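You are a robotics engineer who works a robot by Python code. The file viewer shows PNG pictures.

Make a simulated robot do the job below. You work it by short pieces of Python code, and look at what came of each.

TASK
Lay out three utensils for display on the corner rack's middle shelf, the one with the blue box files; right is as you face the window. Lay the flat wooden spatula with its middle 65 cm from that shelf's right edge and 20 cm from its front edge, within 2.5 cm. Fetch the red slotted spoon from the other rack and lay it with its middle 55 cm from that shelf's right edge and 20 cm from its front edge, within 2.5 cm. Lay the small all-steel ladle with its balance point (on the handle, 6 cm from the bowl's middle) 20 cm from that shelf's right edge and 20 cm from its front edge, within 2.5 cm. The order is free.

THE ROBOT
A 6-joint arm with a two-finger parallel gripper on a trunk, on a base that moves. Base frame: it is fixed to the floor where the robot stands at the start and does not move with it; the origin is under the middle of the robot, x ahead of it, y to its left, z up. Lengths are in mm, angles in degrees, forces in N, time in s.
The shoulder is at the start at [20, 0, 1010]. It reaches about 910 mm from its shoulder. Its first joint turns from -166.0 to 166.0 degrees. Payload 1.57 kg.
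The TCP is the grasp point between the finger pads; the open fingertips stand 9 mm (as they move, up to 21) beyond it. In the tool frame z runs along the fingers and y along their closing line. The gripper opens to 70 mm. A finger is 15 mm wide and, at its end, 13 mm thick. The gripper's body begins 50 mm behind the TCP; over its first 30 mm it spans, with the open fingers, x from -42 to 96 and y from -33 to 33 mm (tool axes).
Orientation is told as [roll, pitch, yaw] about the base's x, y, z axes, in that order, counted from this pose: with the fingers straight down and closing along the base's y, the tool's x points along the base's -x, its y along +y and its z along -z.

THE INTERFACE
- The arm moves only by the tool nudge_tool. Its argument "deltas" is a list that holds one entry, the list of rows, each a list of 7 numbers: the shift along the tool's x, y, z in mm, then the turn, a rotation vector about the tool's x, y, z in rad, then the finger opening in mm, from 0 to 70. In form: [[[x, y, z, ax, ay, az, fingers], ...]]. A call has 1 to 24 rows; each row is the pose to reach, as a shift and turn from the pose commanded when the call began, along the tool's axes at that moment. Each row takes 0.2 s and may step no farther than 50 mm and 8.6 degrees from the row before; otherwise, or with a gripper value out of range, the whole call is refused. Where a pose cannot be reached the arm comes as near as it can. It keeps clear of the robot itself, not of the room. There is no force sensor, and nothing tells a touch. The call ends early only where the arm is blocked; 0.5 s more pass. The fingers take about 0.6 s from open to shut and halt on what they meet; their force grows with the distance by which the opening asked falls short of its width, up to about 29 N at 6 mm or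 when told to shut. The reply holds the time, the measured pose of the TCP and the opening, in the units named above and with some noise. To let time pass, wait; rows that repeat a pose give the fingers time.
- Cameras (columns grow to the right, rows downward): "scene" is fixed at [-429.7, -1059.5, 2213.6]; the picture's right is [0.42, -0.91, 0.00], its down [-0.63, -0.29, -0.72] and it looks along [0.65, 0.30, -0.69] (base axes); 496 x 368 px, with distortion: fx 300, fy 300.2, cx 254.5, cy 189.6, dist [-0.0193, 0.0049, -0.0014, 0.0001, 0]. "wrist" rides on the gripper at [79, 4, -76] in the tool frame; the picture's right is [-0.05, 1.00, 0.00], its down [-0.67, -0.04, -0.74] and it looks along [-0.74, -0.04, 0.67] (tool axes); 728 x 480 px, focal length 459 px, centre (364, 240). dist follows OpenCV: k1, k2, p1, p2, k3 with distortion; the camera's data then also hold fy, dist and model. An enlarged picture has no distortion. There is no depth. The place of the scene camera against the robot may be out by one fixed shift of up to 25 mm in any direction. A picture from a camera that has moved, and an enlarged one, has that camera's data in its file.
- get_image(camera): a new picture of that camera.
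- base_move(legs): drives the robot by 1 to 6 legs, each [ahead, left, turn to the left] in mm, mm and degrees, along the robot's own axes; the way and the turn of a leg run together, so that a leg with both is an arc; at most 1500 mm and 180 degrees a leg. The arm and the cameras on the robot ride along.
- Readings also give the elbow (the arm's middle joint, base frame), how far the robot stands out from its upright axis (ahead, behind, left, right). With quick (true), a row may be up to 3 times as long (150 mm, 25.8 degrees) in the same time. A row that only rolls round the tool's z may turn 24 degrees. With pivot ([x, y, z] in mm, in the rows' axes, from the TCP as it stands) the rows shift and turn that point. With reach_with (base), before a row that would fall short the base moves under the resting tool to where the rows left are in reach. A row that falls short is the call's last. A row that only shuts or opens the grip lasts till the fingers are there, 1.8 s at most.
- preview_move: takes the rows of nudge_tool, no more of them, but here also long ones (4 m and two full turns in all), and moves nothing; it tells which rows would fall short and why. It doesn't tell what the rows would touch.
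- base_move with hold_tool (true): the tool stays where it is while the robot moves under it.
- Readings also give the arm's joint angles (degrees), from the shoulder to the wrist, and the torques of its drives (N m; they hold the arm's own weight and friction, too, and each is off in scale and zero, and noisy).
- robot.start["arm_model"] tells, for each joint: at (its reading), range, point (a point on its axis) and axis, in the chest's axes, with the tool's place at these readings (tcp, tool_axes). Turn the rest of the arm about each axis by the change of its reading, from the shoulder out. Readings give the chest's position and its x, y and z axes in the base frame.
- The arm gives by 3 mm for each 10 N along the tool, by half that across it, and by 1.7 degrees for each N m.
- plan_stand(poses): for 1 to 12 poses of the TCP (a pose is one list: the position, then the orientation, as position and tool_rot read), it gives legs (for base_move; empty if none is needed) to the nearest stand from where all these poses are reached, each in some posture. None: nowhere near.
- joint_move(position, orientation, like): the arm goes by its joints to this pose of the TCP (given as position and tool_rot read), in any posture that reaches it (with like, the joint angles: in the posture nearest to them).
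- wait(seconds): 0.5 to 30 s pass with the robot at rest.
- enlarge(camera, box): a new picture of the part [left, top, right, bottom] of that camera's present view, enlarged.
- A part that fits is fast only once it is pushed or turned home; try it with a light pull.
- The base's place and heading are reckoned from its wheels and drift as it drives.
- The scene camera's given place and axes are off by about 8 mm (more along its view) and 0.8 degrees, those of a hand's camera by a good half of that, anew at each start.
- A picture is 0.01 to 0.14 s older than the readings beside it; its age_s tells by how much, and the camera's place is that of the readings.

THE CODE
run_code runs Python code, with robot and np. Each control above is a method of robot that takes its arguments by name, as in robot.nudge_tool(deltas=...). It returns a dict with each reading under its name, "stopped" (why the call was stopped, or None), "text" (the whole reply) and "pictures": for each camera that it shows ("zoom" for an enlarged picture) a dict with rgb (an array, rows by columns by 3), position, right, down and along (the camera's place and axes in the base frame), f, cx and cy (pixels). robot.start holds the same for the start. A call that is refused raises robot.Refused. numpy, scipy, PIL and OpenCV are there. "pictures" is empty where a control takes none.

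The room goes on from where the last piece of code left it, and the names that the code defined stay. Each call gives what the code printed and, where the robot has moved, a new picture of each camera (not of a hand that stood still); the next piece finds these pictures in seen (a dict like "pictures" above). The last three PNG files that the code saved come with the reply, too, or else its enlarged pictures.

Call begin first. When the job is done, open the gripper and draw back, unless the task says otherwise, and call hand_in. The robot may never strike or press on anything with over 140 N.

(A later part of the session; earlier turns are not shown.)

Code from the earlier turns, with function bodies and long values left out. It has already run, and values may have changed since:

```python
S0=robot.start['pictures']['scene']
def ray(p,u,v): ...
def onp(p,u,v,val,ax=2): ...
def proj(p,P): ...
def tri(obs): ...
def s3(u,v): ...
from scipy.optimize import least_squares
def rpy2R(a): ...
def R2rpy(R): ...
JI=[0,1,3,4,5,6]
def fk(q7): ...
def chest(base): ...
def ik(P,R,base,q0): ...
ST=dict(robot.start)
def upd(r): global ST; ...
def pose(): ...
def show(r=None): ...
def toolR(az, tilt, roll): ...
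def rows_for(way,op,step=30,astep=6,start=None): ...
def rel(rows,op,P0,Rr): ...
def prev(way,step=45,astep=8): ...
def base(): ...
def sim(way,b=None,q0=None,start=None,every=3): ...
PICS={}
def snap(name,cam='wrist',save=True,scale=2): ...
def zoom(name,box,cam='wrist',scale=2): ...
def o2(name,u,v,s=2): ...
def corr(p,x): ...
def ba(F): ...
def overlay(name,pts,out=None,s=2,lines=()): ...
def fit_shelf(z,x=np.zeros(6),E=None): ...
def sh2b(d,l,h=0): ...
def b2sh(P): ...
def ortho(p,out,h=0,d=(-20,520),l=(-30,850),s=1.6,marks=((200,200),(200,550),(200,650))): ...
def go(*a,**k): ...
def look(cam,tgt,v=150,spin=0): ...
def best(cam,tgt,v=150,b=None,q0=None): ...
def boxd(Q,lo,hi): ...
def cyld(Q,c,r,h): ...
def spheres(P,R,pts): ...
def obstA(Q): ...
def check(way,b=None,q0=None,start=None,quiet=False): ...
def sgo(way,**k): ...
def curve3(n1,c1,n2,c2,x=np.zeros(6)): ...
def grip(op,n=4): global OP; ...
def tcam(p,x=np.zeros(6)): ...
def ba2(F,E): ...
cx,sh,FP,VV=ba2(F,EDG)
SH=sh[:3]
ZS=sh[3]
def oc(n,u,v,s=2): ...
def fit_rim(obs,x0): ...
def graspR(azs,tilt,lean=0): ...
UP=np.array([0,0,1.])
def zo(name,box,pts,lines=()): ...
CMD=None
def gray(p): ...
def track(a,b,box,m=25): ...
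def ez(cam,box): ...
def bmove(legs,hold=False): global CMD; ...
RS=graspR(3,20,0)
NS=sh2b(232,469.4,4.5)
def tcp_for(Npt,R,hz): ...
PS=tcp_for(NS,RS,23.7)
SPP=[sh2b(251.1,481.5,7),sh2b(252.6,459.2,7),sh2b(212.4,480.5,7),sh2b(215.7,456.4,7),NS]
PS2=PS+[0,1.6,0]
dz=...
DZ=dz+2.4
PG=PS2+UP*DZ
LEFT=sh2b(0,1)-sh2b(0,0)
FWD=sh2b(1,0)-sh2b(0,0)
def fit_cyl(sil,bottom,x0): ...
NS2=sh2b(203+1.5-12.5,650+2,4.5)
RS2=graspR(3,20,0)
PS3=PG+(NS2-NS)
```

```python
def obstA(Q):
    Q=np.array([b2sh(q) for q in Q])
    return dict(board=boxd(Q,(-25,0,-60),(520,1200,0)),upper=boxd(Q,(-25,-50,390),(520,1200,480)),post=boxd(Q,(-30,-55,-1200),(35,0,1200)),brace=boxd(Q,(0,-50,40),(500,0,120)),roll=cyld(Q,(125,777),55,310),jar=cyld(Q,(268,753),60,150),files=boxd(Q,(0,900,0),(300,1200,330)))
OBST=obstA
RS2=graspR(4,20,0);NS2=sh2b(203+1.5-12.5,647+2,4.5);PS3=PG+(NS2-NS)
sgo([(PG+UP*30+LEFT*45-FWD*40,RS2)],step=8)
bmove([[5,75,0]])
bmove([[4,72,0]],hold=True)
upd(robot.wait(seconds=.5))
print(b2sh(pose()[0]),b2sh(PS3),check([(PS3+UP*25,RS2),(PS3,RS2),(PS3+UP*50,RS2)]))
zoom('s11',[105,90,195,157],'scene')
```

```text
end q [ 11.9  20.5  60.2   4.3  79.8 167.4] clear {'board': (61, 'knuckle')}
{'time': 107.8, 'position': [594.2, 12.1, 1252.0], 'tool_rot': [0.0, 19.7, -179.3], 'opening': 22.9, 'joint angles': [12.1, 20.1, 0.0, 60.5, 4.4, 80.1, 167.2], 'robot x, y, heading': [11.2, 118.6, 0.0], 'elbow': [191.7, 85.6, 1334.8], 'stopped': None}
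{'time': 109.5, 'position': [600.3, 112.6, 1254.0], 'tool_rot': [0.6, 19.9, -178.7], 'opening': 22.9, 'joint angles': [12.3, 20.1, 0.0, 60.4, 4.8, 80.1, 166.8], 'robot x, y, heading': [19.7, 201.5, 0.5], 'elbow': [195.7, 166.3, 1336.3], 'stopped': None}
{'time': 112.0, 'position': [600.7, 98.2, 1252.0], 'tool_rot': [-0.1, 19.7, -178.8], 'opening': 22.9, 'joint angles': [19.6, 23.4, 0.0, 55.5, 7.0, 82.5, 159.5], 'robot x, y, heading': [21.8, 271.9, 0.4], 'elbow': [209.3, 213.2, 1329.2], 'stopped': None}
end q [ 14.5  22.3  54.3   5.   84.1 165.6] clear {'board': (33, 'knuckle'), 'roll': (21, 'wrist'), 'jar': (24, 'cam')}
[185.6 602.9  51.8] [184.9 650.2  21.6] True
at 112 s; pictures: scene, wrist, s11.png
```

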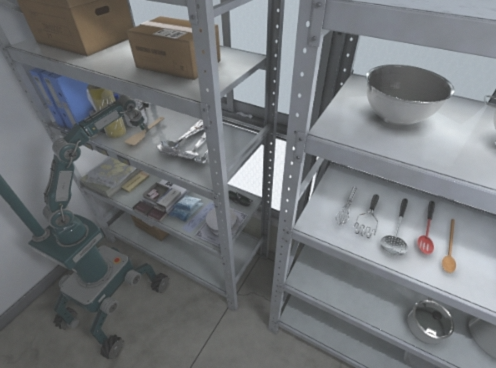

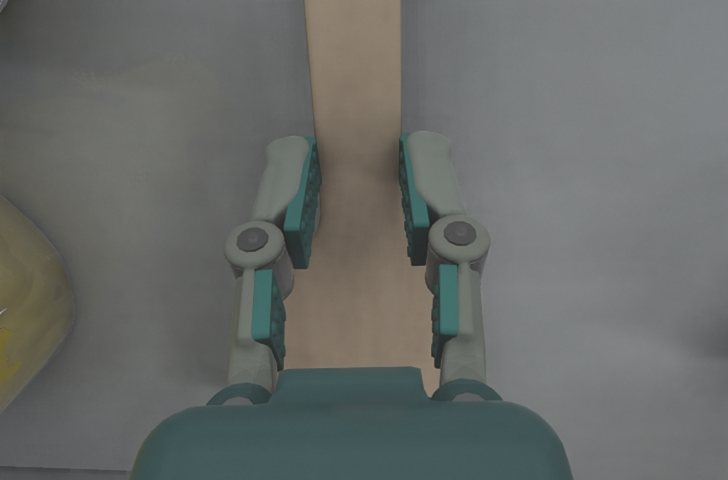

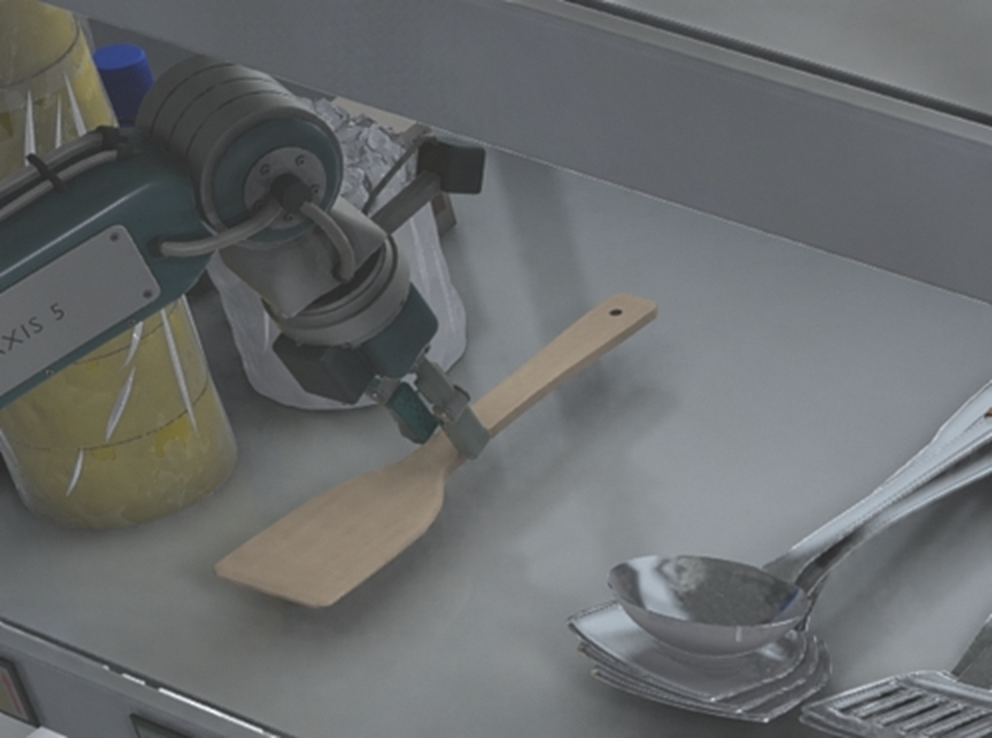

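```python
snap('w13',save=False)
print([b2sh(onp(*oc('w13',u,v,1),ZS)) for u,v in [(2,466),(128,472),(76,305),(60,260)]])
sgo([(PS3+UP*20,RS2)],step=8)
upd(robot.wait(seconds=.5));t0=np.array(ST['joint torques']);print(t0,b2sh(pose()[0]))
zoom('s12',[105,90,195,157],'scene')
for dz in (10,7,5,4,3,2,1,0):
    go([(PS3+UP*dz,RS2)],step=4,verbose=False);upd(robot.wait(seconds=.5))
    tq=np.array(ST['joint torques']);print(dz,pose()[0]-PS3,ST['opening'],ST['joint torques'])
    if dz==10: t0=tq
    elif tq[1]-t0[1]>1.3 or tq[5]-t0[5]>.13: break
DZ=dz
zoom('s13',[105,90,195,157],'scene')
```

```text
[array([  1. , 789.5,   0. ]), array([  0.1, 721.9,   0. ]), array([111.9, 720.7,   0. ]), array([134.2, 721.2,   0. ])]
end q [ 14.5  20.4  62.1   5.1  78.3 165.1] clear {'board': (53, 'knuckle'), 'roll': (21, 'wrist'), 'jar': (24, 'cam')}
{'time': 114.3, 'position': [602.5, 148.2, 1242.0], 'tool_rot': [-0.1, 20.2, -179.4], 'opening': 22.9, 'joint angles': [14.5, 20.1, 0.0, 62.2, 5.4, 78.3, 164.7], 'robot x, y, heading': [21.8, 272.0, 0.4], 'elbow': [198.4, 231.3, 1336.4], 'stopped': None}
[ -0.8 -18.8  -0.6  -8.7   0.1  -0.6   0. ] [185.5 649.3  41.5]
10 [ 0.3 -1.  10.7] 22.9 [-0.42, -18.75, -1.04, -9.1, 0.18, -0.54, 0.02]
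7 [ 0.9 -2.4  6.9] 22.9 [-0.34, -18.48, -0.74, -9.24, 0.13, -0.56, -0.04]
5 [ 0.6 -2.3  5.3] 22.9 [-0.66, -17.68, -0.57, -8.7, 0.15, -0.47, 0.01]
4 [ 0.6 -2.3  5.3] 22.9 [-0.62, -18.03, -0.43, -8.14, 0.17, -0.39, -0.05]
at 119 s; pictures: scene, wrist, s12.png, s13.png
```

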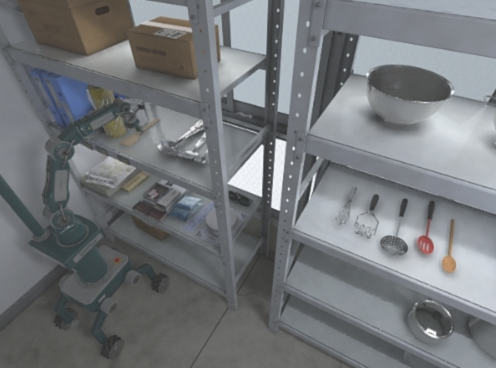

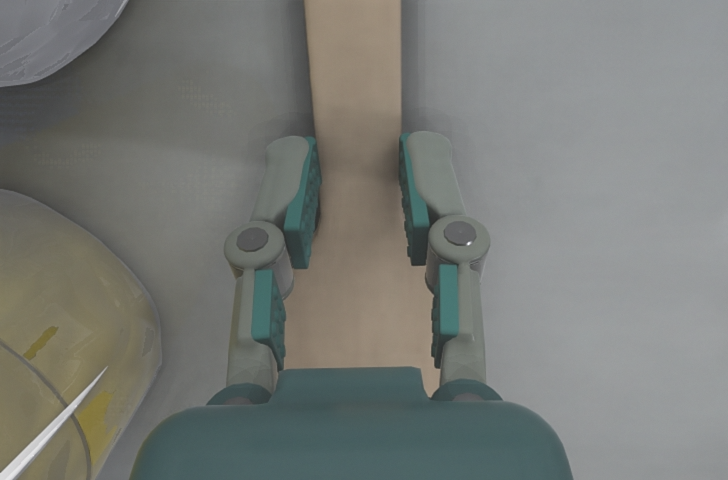

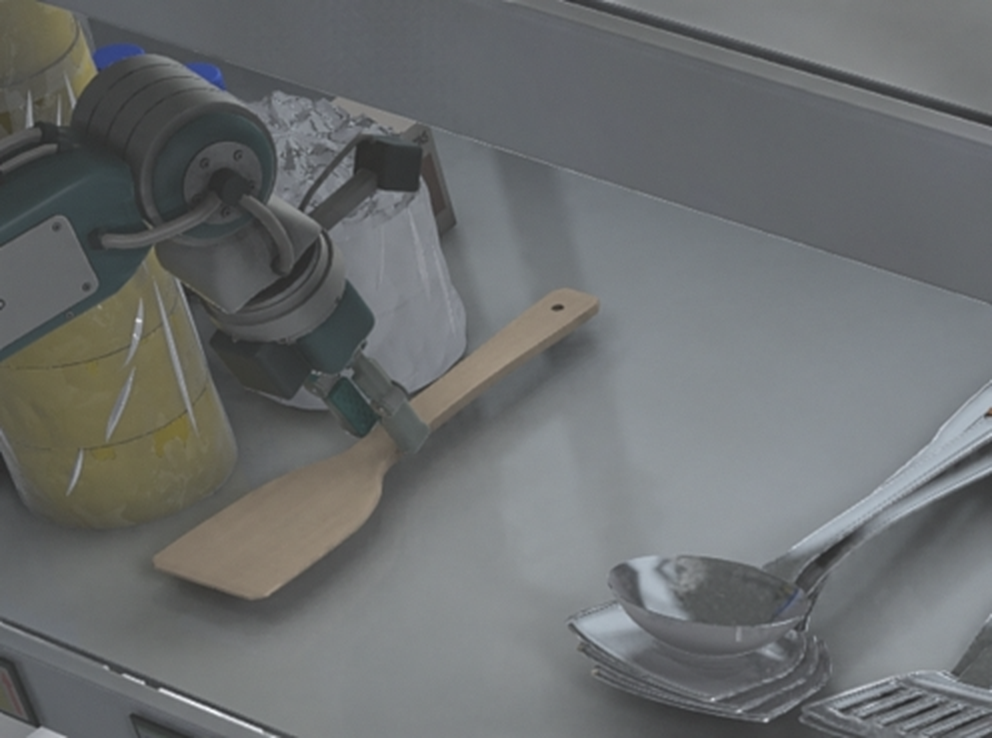

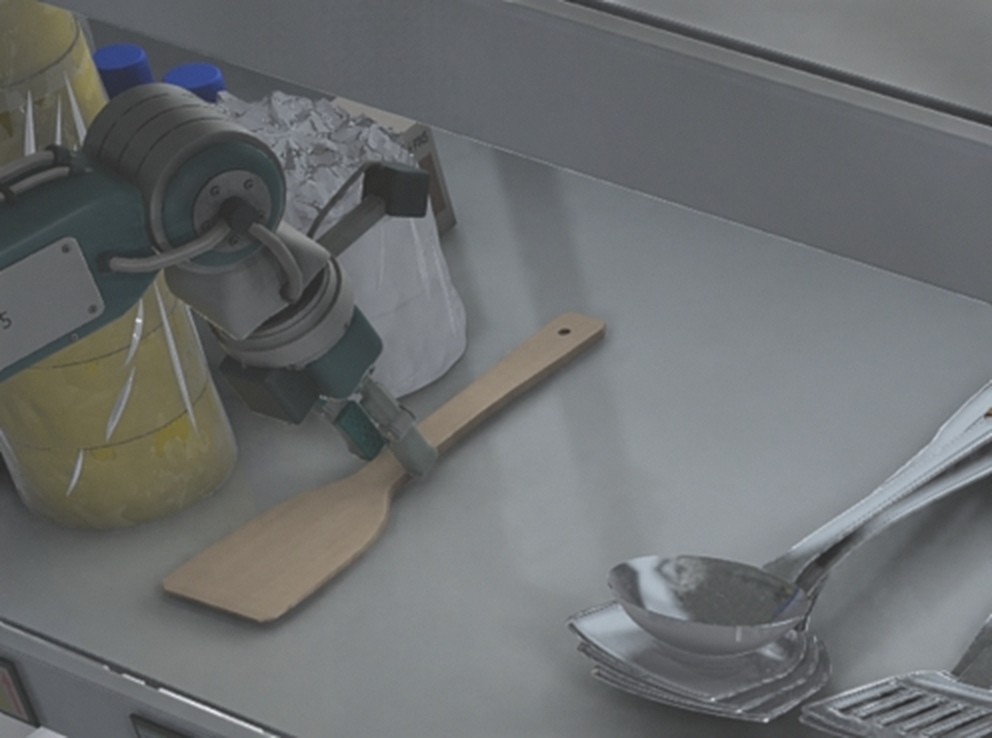

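```python
go([(PS3+UP*3.2,RS2)],step=4,verbose=False)
r=upd(robot.nudge_tool(deltas=[[[0,0,0,0,0,0,float(o)] for o in (17,21,25,29,33,37,37)]]));OP=37.;show()
go([(PS3+UP*30,RS2)],step=6)
sgo([(PS3+UP*55-LEFT*50,RS2),look(sh2b(70,590,300),sh2b(200,640,5),200,-25)])
grip(70);upd(robot.wait(seconds=.5))
snap('w14');ortho(corr(PICS['w14'],cx),'o14',h=6,l=(300,850),s=2)
zoom('s14',[105,90,195,157],'scene')
```

```text
{'time': 121.1, 'position': [603.5, 146.8, 1224.9], 'tool_rot': [-0.1, 19.9, -179.2], 'opening': 36.8, 'joint angles': [14.5, 19.5, 0.0, 65.6, 5.3, 75.6, 164.5], 'robot x, y, heading': [21.8, 272.0, 0.4], 'elbow': [195.7, 234.9, 1339.5], 'stopped': None}
{'time': 122.5, 'position': [602.9, 146.2, 1252.9], 'tool_rot': [0.1, 20.0, -179.2], 'opening': 36.8, 'joint angles': [14.5, 20.8, 0.0, 59.4, 5.2, 80.5, 164.9], 'robot x, y, heading': [21.8, 272.0, 0.4], 'elbow': [200.3, 230.9, 1335.9], 'stopped': None}
end q [38.5  9.  69.1 63.6 80.6 93.1] clear {'board': (76, 'knuckle'), 'upper': (60, 'wrist'), 'roll': (46, 'wrist'), 'jar': (50, 'cam')}
{'time': 125.6, 'position': [526.0, 105.1, 1398.2], 'tool_rot': [29.9, 63.2, -111.2], 'opening': 37.0, 'joint angles': [38.6, 9.0, 0.0, 68.9, 63.8, 80.7, 93.3], 'robot x, y, heading': [21.8, 272.0, 0.4], 'elbow': [116.1, 213.1, 1360.8], 'stopped': None}
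at 127 s; pictures: scene, wrist, w14.png, o14.png, s14.png
```

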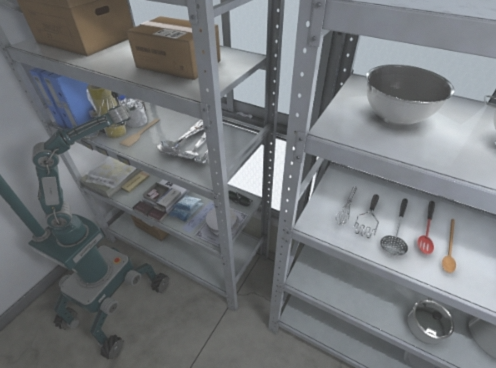

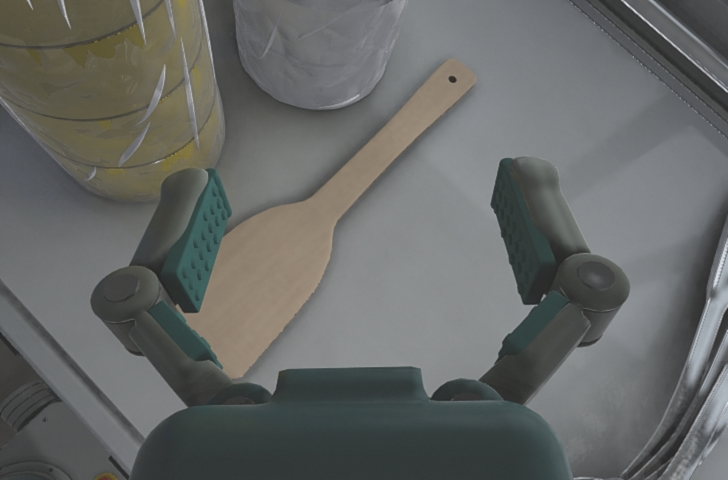

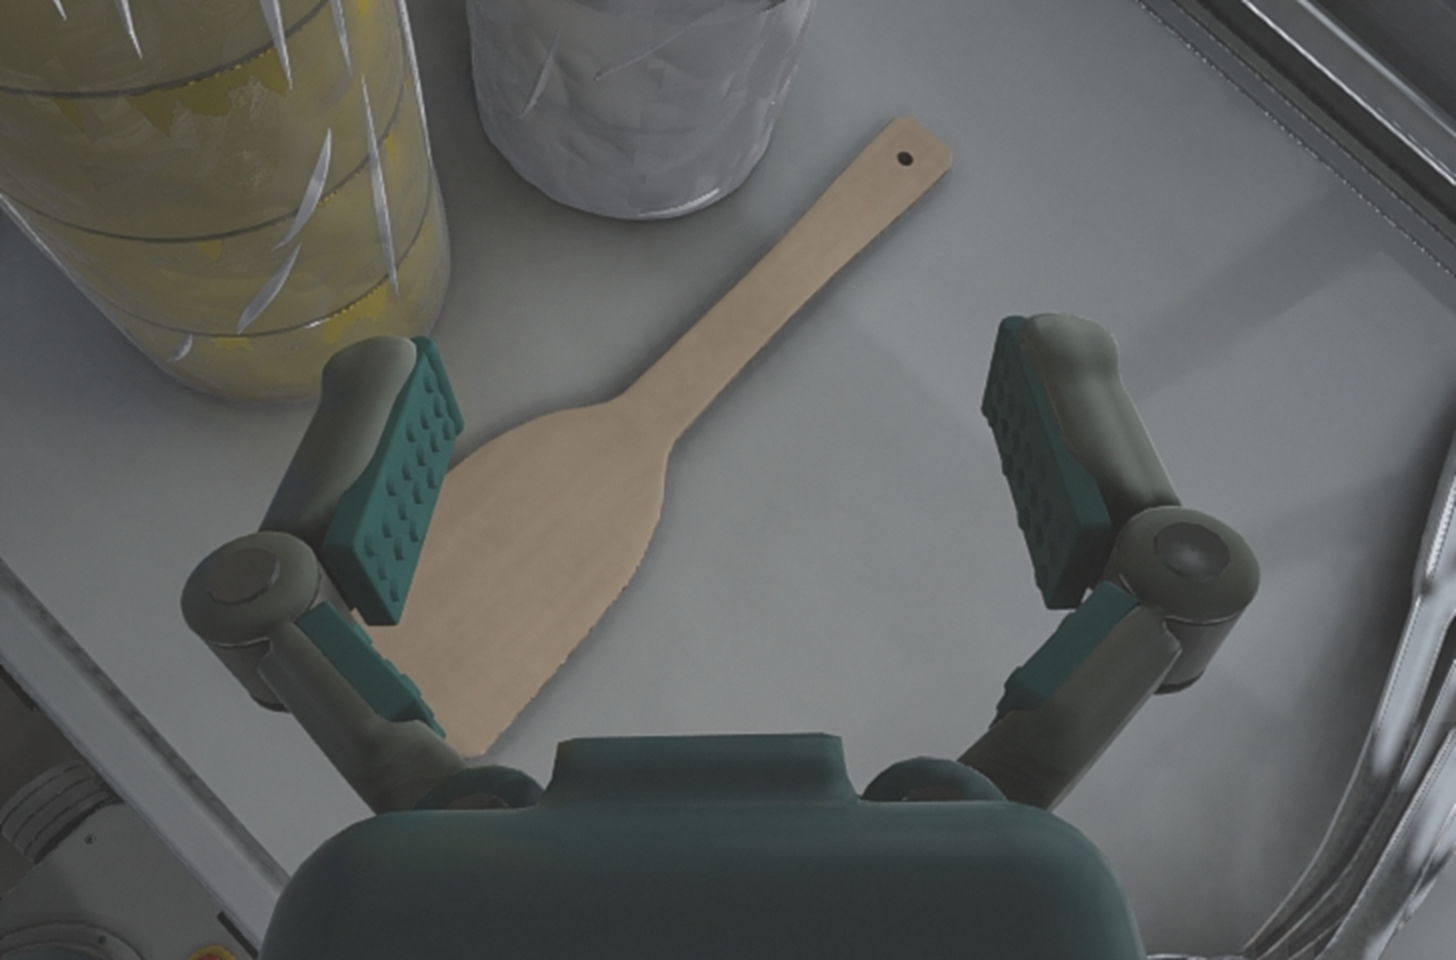

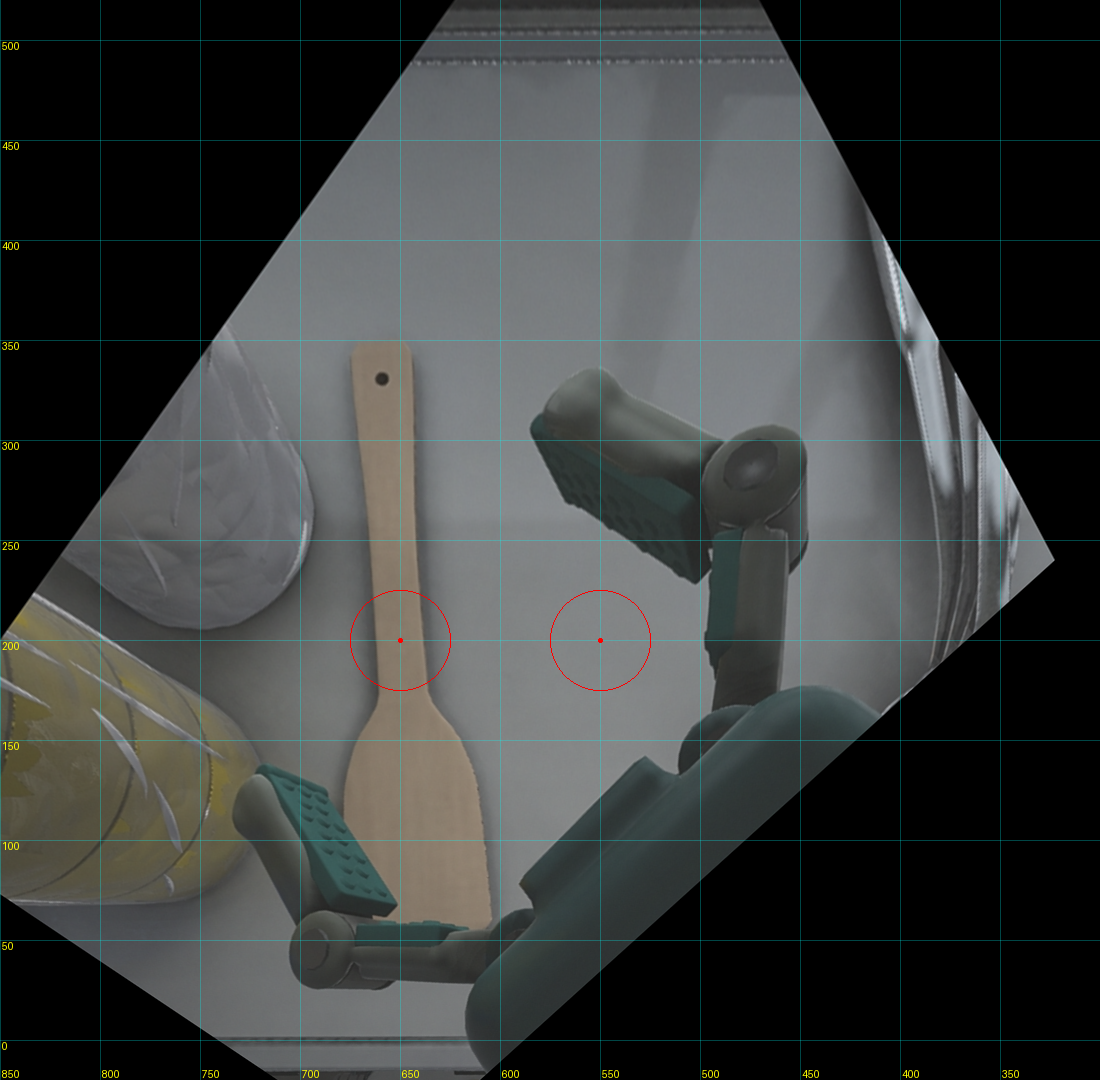

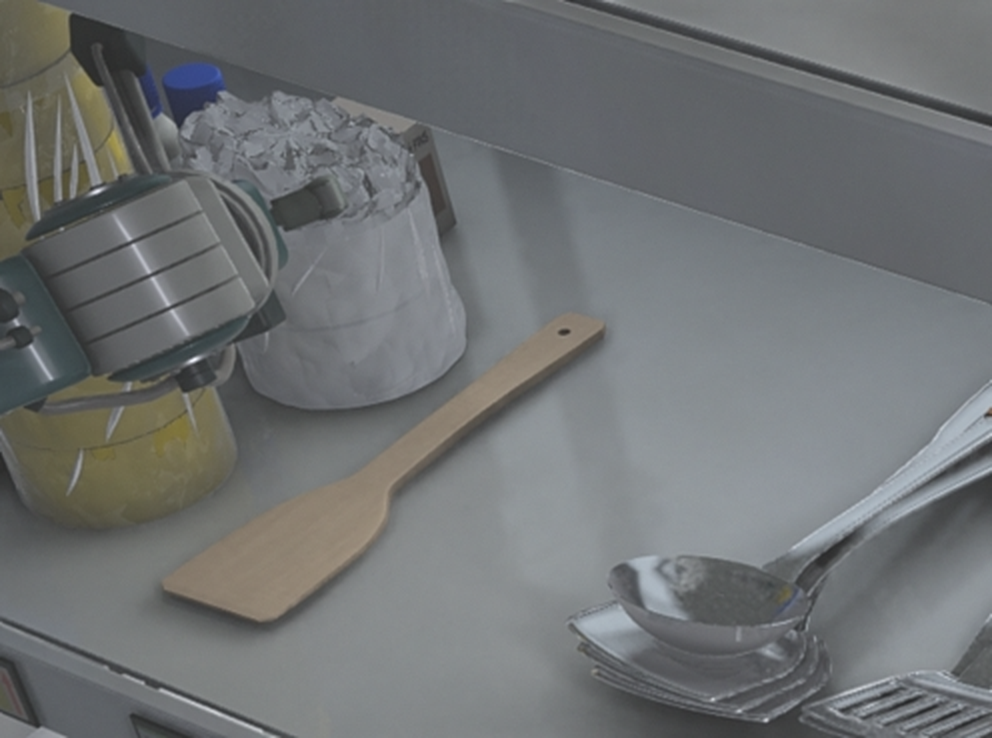

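```python
b=base()
def polar(r,az,z,tilt=70,roll=165,b=None):
    b=base() if b is None else b;a=np.radians(az+b[2]);h=np.radians(b[2])
    return np.array([b[0]+20*np.cos(h)+r*np.cos(a),b[1]+20*np.sin(h)+r*np.sin(a),z]),toolR(az+b[2],tilt,roll)
way=[polar(470,-30,1400,70,160),polar(470,-55,1400,75,160),polar(480,-75,1400,85,160),polar(490,-92,1400,95,162)]
check(way);prev(way);sgo(way)
snap('a1')
way=[polar(490,-110,1400,95,162),polar(490,-125,1400,95,162)]
prev(way);sgo(way);snap('a2')
```

```text
end q [ 91.8 -15.4 109.3   1.3  -8.9 160.6] clear {'upper': (62, 'cam')}
every row is in reach
end q [ 91.8 -15.4 109.3   1.3  -8.9 160.6] clear {'upper': (62, 'cam')}
{'time': 134.4, 'position': [25.3, -220.3, 1398.4], 'tool_rot': [105.8, 71.3, -166.8], 'opening': 69.6, 'joint angles': [92.0, -15.2, 0.0, 109.0, -0.8, -8.8, 162.9], 'robot x, y, heading': [21.8, 272.0, 0.4], 'elbow': [41.3, 332.9, 1369.0], 'stopped': None}
every row is in reach
end q [124.7 -15.5 109.3   1.6  -8.9 160.4] clear {}
{'time': 137.7, 'position': [-235.5, -132.2, 1397.8], 'tool_rot': [105.9, 71.3, 160.4], 'opening': 69.6, 'joint angles': [124.5, -15.4, 0.0, 109.3, 2.3, -8.9, 159.7], 'robot x, y, heading': [21.8, 272.0, 0.4], 'elbow': [74.3, 322.6, 1368.3], 'stopped': None}
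at 138 s; pictures: scene, wrist, a1.png, a2.png
```

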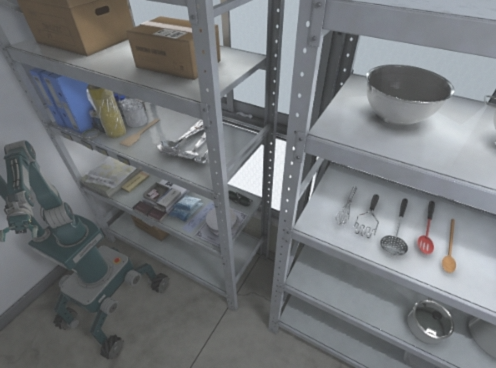

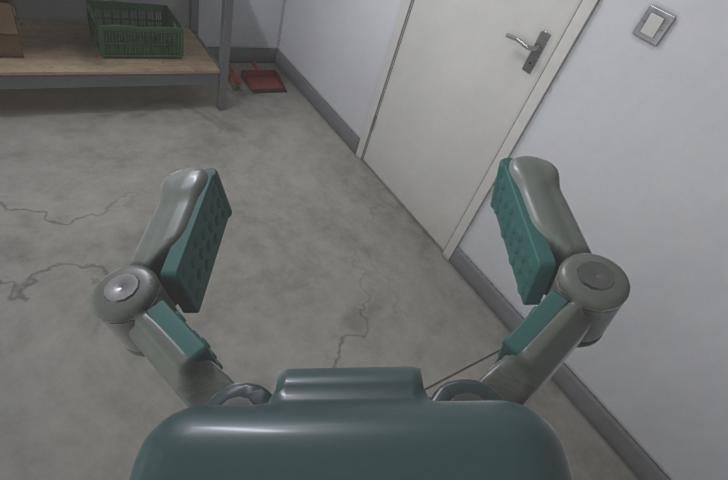

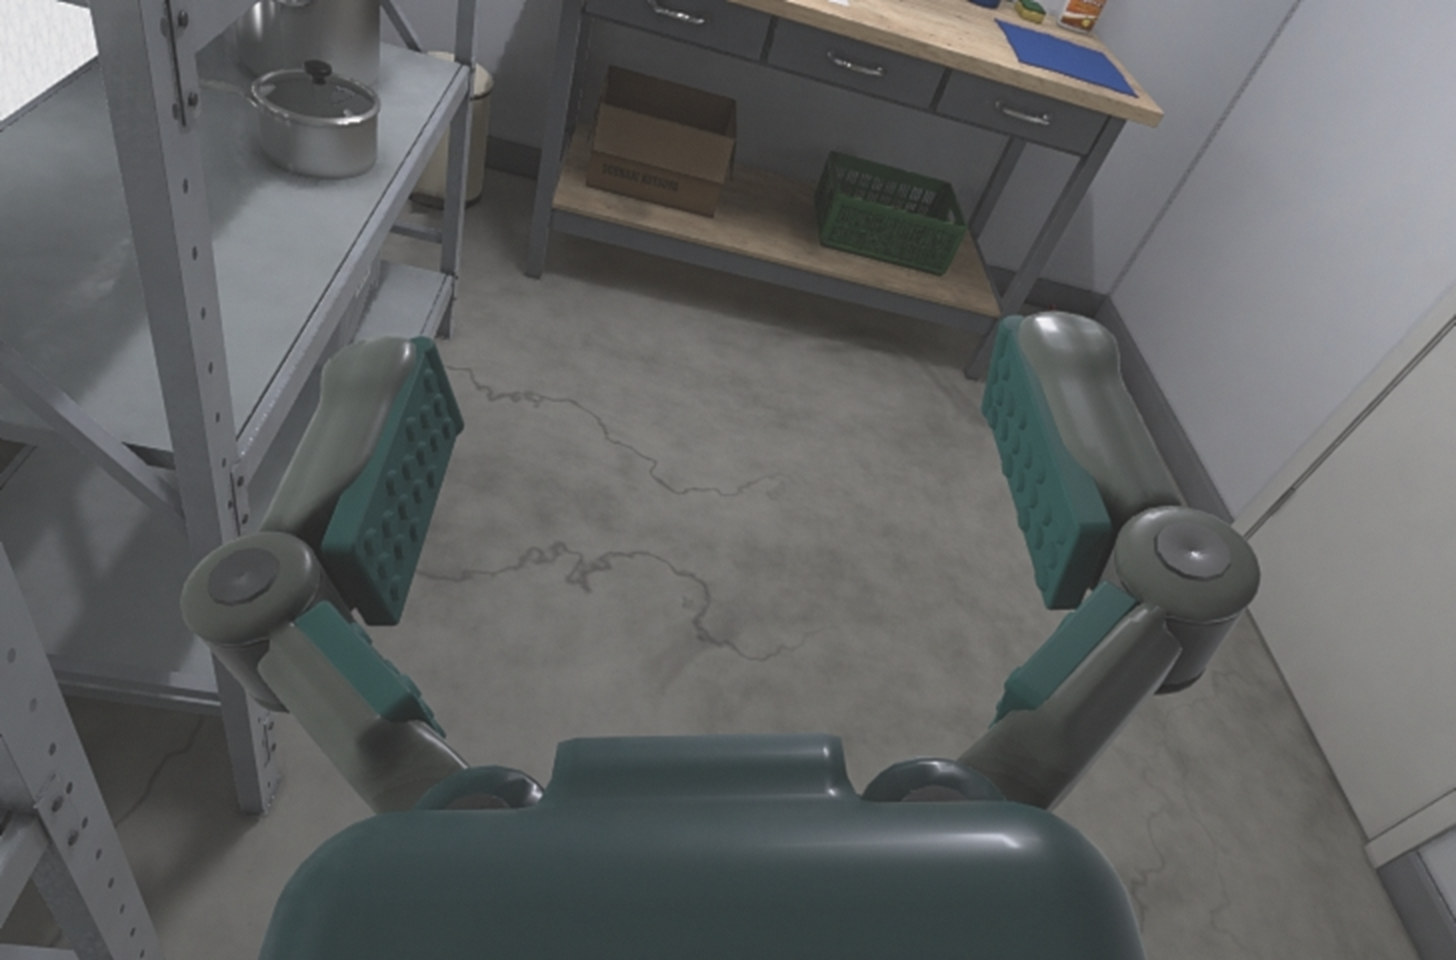

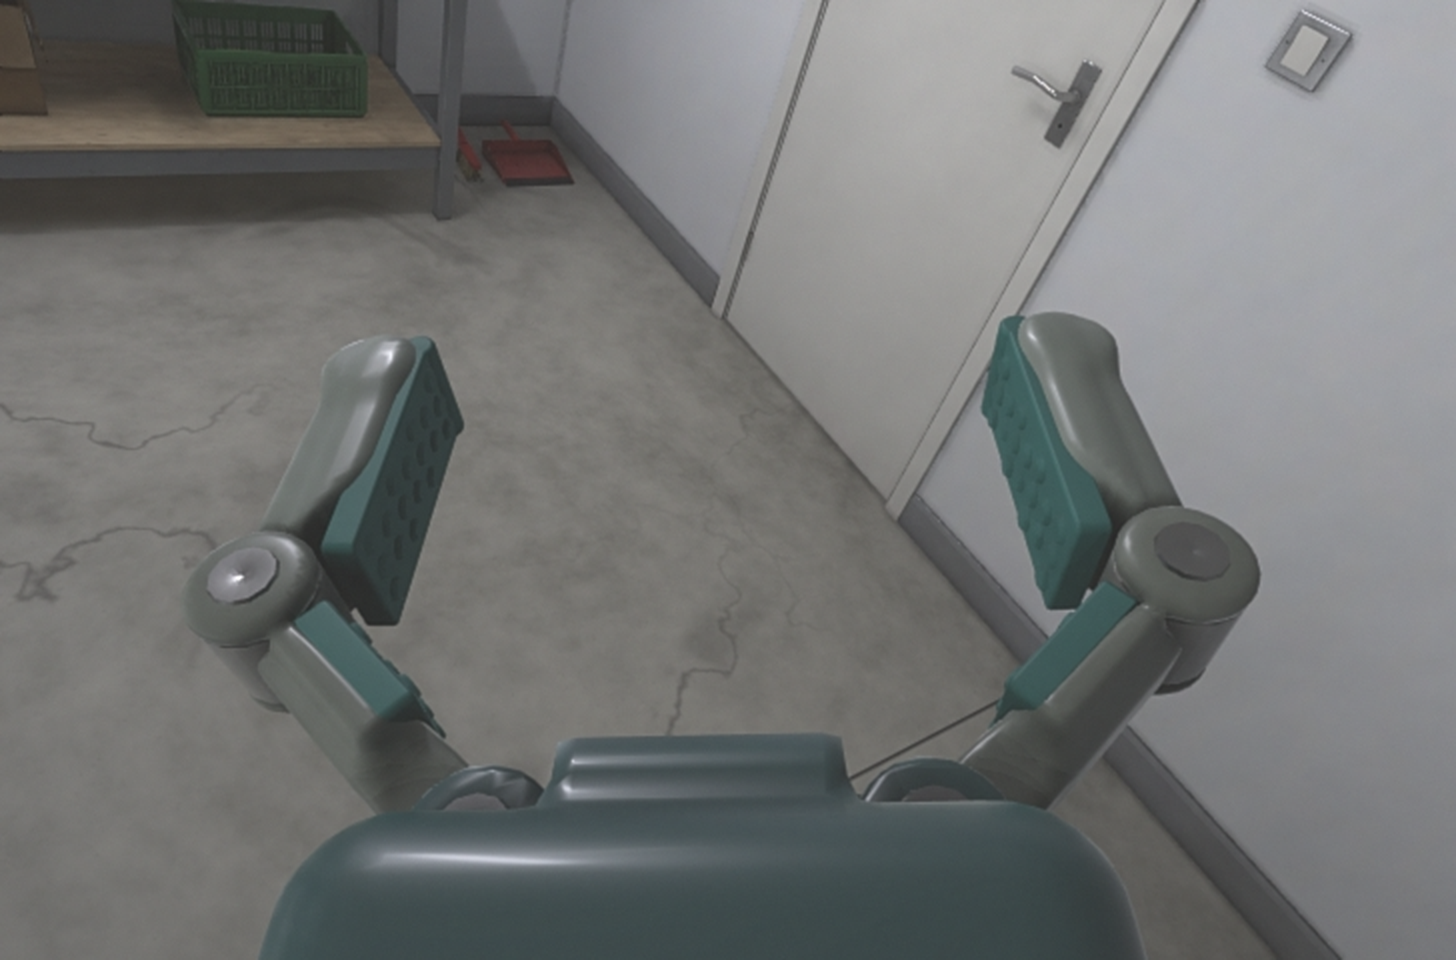

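```python
for n,o in dict(Bl=('a1',262,812),Br=('a1',445,338),bench1=('a1',535,277),bench2=('a1',972,378),wall1=('a2',718,316),wall2=('a2',895,518),wall3=('a2',1270,945),Bl_w1=('w1',660,647),Br_w1=('w1',1033,303)).items():
    print(n,onp(*oc(*o),0))
SC=[('s2',336,152,FP['sp_hole']),('s2',121,298,FP['sp_fl']),('s2',411,172,FP['band']),('s14',564,331,sh2b(330.5,659,6.5)),('s14',268,621,sh2b(54,610,4))]
Bl=onp(*oc('a1',262,812),0)
def f(x):
    res=[x[:3]/17,x[3:]/.8]
    for n,u,v,P in SC:
        p,a,b_=o2(n,u,v);res.append((proj(corr(p,x),P)-[a,b_])/p['f']*1700/3)
    res.append((proj(corr(S0,x),Bl)-s3(818,997))/2)
    return np.concatenate(res)
s=least_squares(f,np.zeros(6));sx=s.x;print(sx,s.fun)
S1=corr(S0,sx)
fb=onp(S1,*s3(820,995),0);print(fb)
for n,(u,v) in dict(a=(880,688),b=(925,405),bb=(918,455),c=(850,852),d=(838,965)).items(): print(n,onp(S1,*s3(u,v),fb[0]+12,0))
for n,(u,v) in dict(up_r=(600,308),up_rb=(603,345),mid=(640,570)).items(): print(n,onp(S1,*s3(u,v),365,0))
for z in (1130,1150):
    print(z,[onp(S1,*s3(u,v),z) for u,v in [(880,688),(1488,955),(1280,762),(1296,605),(1182,738),(1347,792)]])
```

```text
Bl [ 348.2 -824.8    0. ]
Br [  285.4 -2084.8     0. ]
bench1 [   95.8 -2444.3     0. ]
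bench2 [-1261.4 -2372.      0. ]
wall1 [-1831.8 -1737.8     0. ]
wall2 [-1785.1  -883.5     0. ]
wall3 [-1725.    246.9     0. ]
Bl_w1 [ 339.8 -829.3    0. ]
Br_w1 [  264.  -2087.1     0. ]
[ 8.8 27.2 11.8 -0.8 -0.2 -0.2] [ 0.5  1.6  0.7 -0.9 -0.2 -0.3  0.5  0.3  0.7 -0.3  1.  -0.3 -0.2  0.4 -1.5  0.6 -1.2 -1.8]
[ 339.  -852.1    0. ]
a [ 351.  -883.  1168.5]
b [ 351.  -886.6 1647.9]
bb [ 351.  -887.1 1582.9]
c [ 351.  -872.7  683.7]
d [ 351.  -881.3  180.8]
up_r [ 365.  -478.6 1657.3]
up_rb [ 365.  -475.4 1607. ]
mid [ 365.  -485.3 1223.7]
1130 [array([ 380.8, -875.9, 1130. ]), array([  311.6, -1661.1,  1130. ]), array([  494.4, -1421.1,  1130. ]), array([  825.5, -1427.4,  1130. ]), array([  478.3, -1292.5,  1130. ]), array([  481.7, -1506.4,  1130. ])]
1150 [array([ 365.3, -879.6, 1150. ]), array([  297.5, -1649.9,  1150. ]), array([  476.8, -1414.5,  1150. ]), array([  801.6, -1420.7,  1150. ]), array([  461. , -1288.3,  1150. ]), array([  464.3, -1498.2,  1150. ])]
at 138 s; pictures: none, as the robot has not moved
```

```python
sgo([polar(490,-100,1400,90,162),polar(490,-75,1400,85,162)])
bmove([[-60,0,-3.7]])
bmove([[0,-750,0],[0,-740,0]])
snap('b0')
```

```text
bad [ -13.4 -209.7 1400. ] [ 96.7 -16.1 106.9  46.6  -0.2 115.3] 0.0
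bad [  13.  -208.3 1400. ] [ 93.6 -16.6 107.   -6.7   0.9 168.5] 0.0
end q [ 74.8 -14.9 103.5  -1.5   6.4 163.5] clear {}
Traceback (most recent call last):
  File "code44", line 2, in <module>
    sgo([polar(490,-100,1400,90,162),polar(490,-75,1400,85,162)])
    ~~~^^^^^^^^^^^^^^^^^^^^^^^^^^^^^^^^^^^^^^^^^^^^^^^^^^^^^^^^^^
  File "code15", line 29, in sgo
    if not check(way): raise RuntimeError('check failed')
                       ^^^^^^^^^^^^^^^^^^^^^^^^^^^^^^^^^^
RuntimeError: check failed
at 138 s; pictures: none, as the robot has not moved
```

```python
def jmove(P,R,like):
    global CMD
    r=upd(robot.joint_move(position=[float(x) for x in P],orientation=[float(x) for x in R2rpy(R)],like=[float(x) for x in like]));CMD=None;show()
    if r['stopped']: print(r['text']);raise RuntimeError('stopped')
P,R=polar(490,-78,1390,78,162);q,e,_=ik(P,R,base(),[78,-15,0,100,0,20,162]);print(q,e)
jmove(P,R,q)
bmove([[-60,0,-3.7]])
bmove([[0,-750,0],[0,-740,0]])
snap('b0')
```

```text
[ 77.8 -14.1   0.  100.7  -0.7  15.4 162.7] 1.5003611596677283e-13
{'time': 140.2, 'position': [147.0, -206.3, 1389.7], 'tool_rot': [55.9, 68.5, 160.3], 'opening': 69.6, 'joint angles': [77.7, -14.1, 0.0, 100.7, -0.7, 15.3, 162.6], 'robot x, y, heading': [21.9, 272.0, 0.4], 'elbow': [28.7, 324.1, 1368.9], 'stopped': None}
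{'time': 141.4, 'position': [55.3, -210.9, 1389.8], 'tool_rot': [56.1, 68.4, 156.7], 'opening': 69.6, 'joint angles': [77.7, -14.1, 0.0, 100.7, -0.3, 15.3, 162.3], 'robot x, y, heading': [-37.7, 275.1, -3.6], 'elbow': [-25.1, 322.8, 1370.2], 'stopped': None}
{'time': 149.6, 'position': [-18.7, -1712.5, 1389.0], 'tool_rot': [55.9, 68.5, 157.4], 'opening': 69.6, 'joint angles': [77.7, -14.1, 0.0, 100.7, -0.4, 15.2, 162.3], 'robot x, y, heading': [-121.9, -1224.3, -2.5], 'elbow': [-111.4, -1176.0, 1371.5], 'stopped': None}
at 150 s; pictures: scene, wrist, b0.png
```

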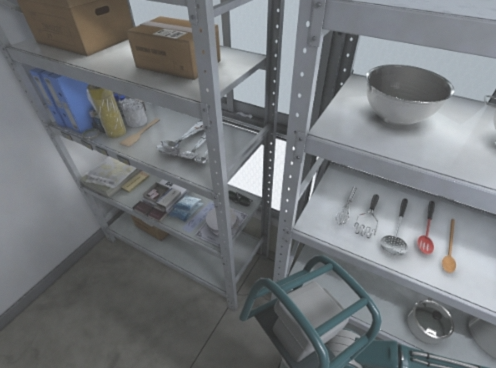

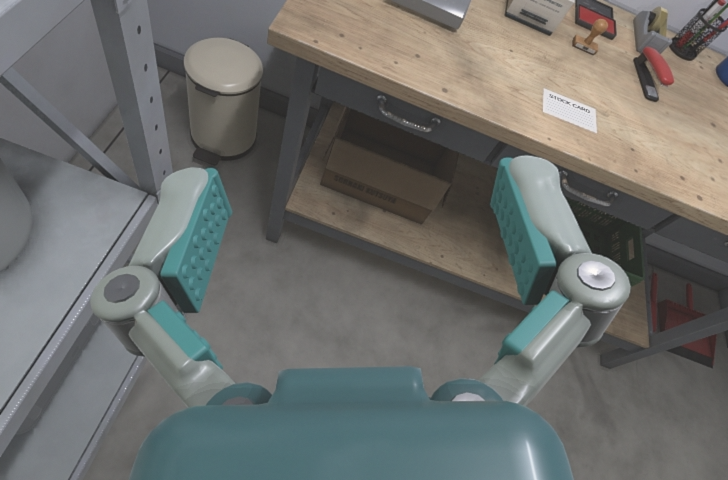

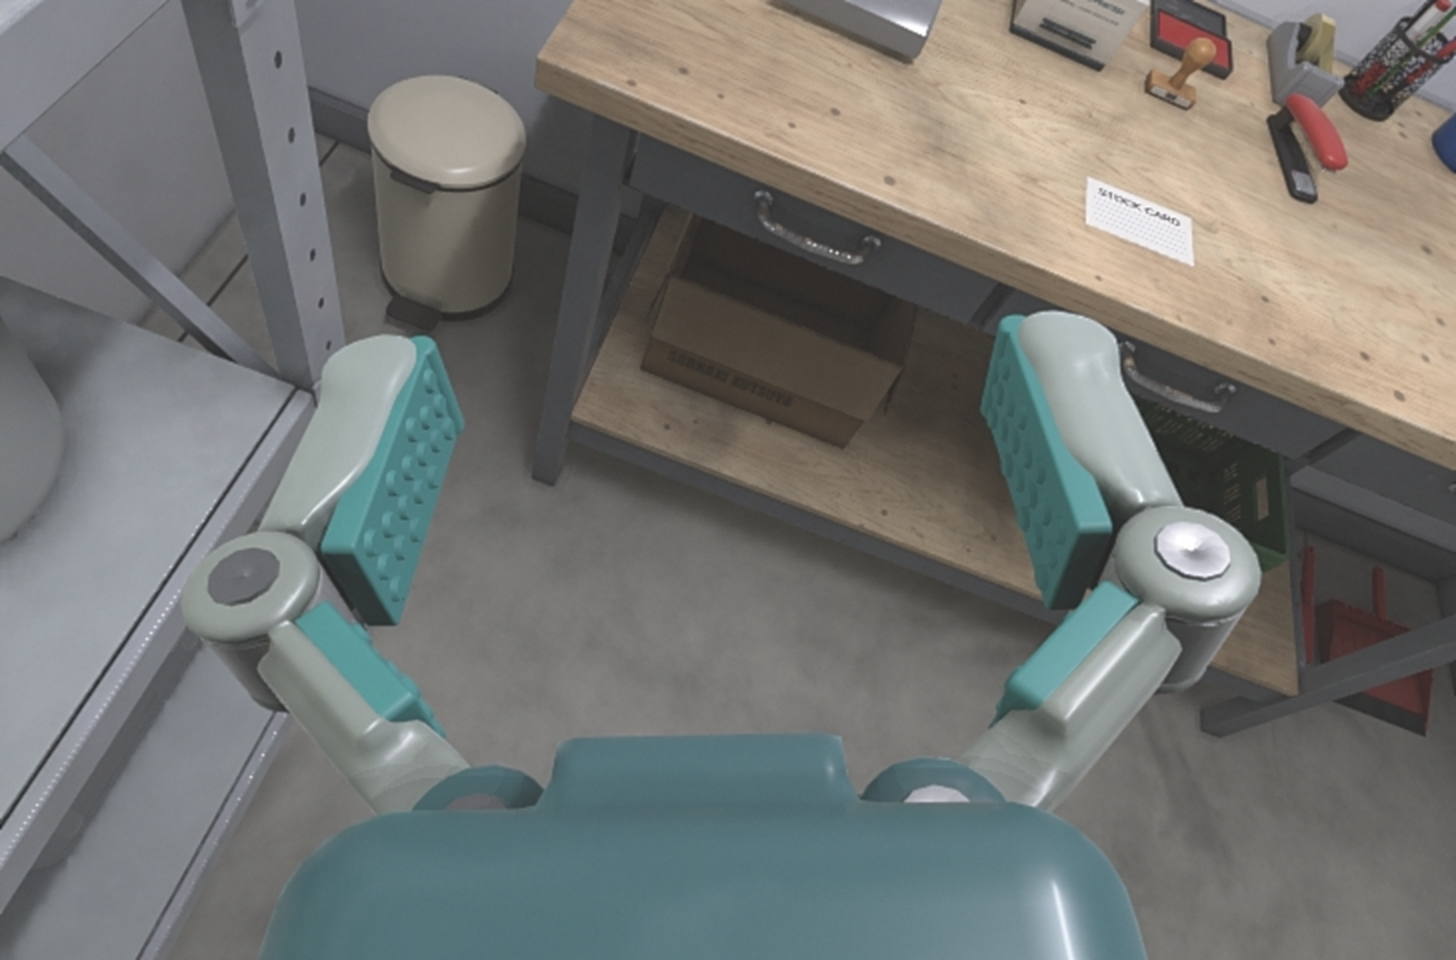

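```python
SHA=(SH.copy(),ZS)
SH=np.array([368.,-875,-3.3]);ZS=1135.
def obstB(Q):
    Q=np.array([b2sh(q) for q in Q])
    return dict(board=boxd(Q,(-25,-1200,-60),(520,0,0)),upper=boxd(Q,(-25,-1250,405),(520,50,490)),postL=boxd(Q,(-30,0,-1200),(35,55,1200)),postR=boxd(Q,(-30,-1255,-1200),(35,-1195,1200)))
OBST=obstB
way=[polar(490,-60,1340,72,162),polar(490,-40,1340,72,162),polar(510,-25,1340,75,162)]
sgo(way);upd(robot.wait(seconds=.5));snap('b1')
way=[polar(500,-15,1340,75,162),polar(500,-5,1340,75,162)]
sgo(way);upd(robot.wait(seconds=.5));snap('b2')
```

```text
end q [ 25.  -11.2 104.6   0.1  11.6 161.9] clear {'upper': (77, 'cam')}
{'time': 153.6, 'position': [350.5, -1458.6, 1340.7], 'tool_rot': [49.1, 66.5, -156.1], 'opening': 69.6, 'joint angles': [24.5, -11.7, 0.0, 104.5, -2.9, 12.4, 164.7], 'robot x, y, heading': [-121.8, -1224.0, -2.5], 'elbow': [-133.5, -1212.7, 1370.9], 'stopped': None}
end q [  5.1 -12.8 106.1   0.4  11.7 161.6] clear {'upper': (77, 'cam')}
{'time': 155.7, 'position': [394.5, -1289.4, 1340.5], 'tool_rot': [49.0, 66.9, -135.9], 'opening': 69.6, 'joint angles': [4.3, -13.1, 0.0, 106.2, -2.9, 11.8, 165.1], 'robot x, y, heading': [-121.9, -1224.0, -2.5], 'elbow': [-144.9, -1219.4, 1370.9], 'stopped': None}
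at 156 s; pictures: scene, wrist, b1.png, b2.png
```

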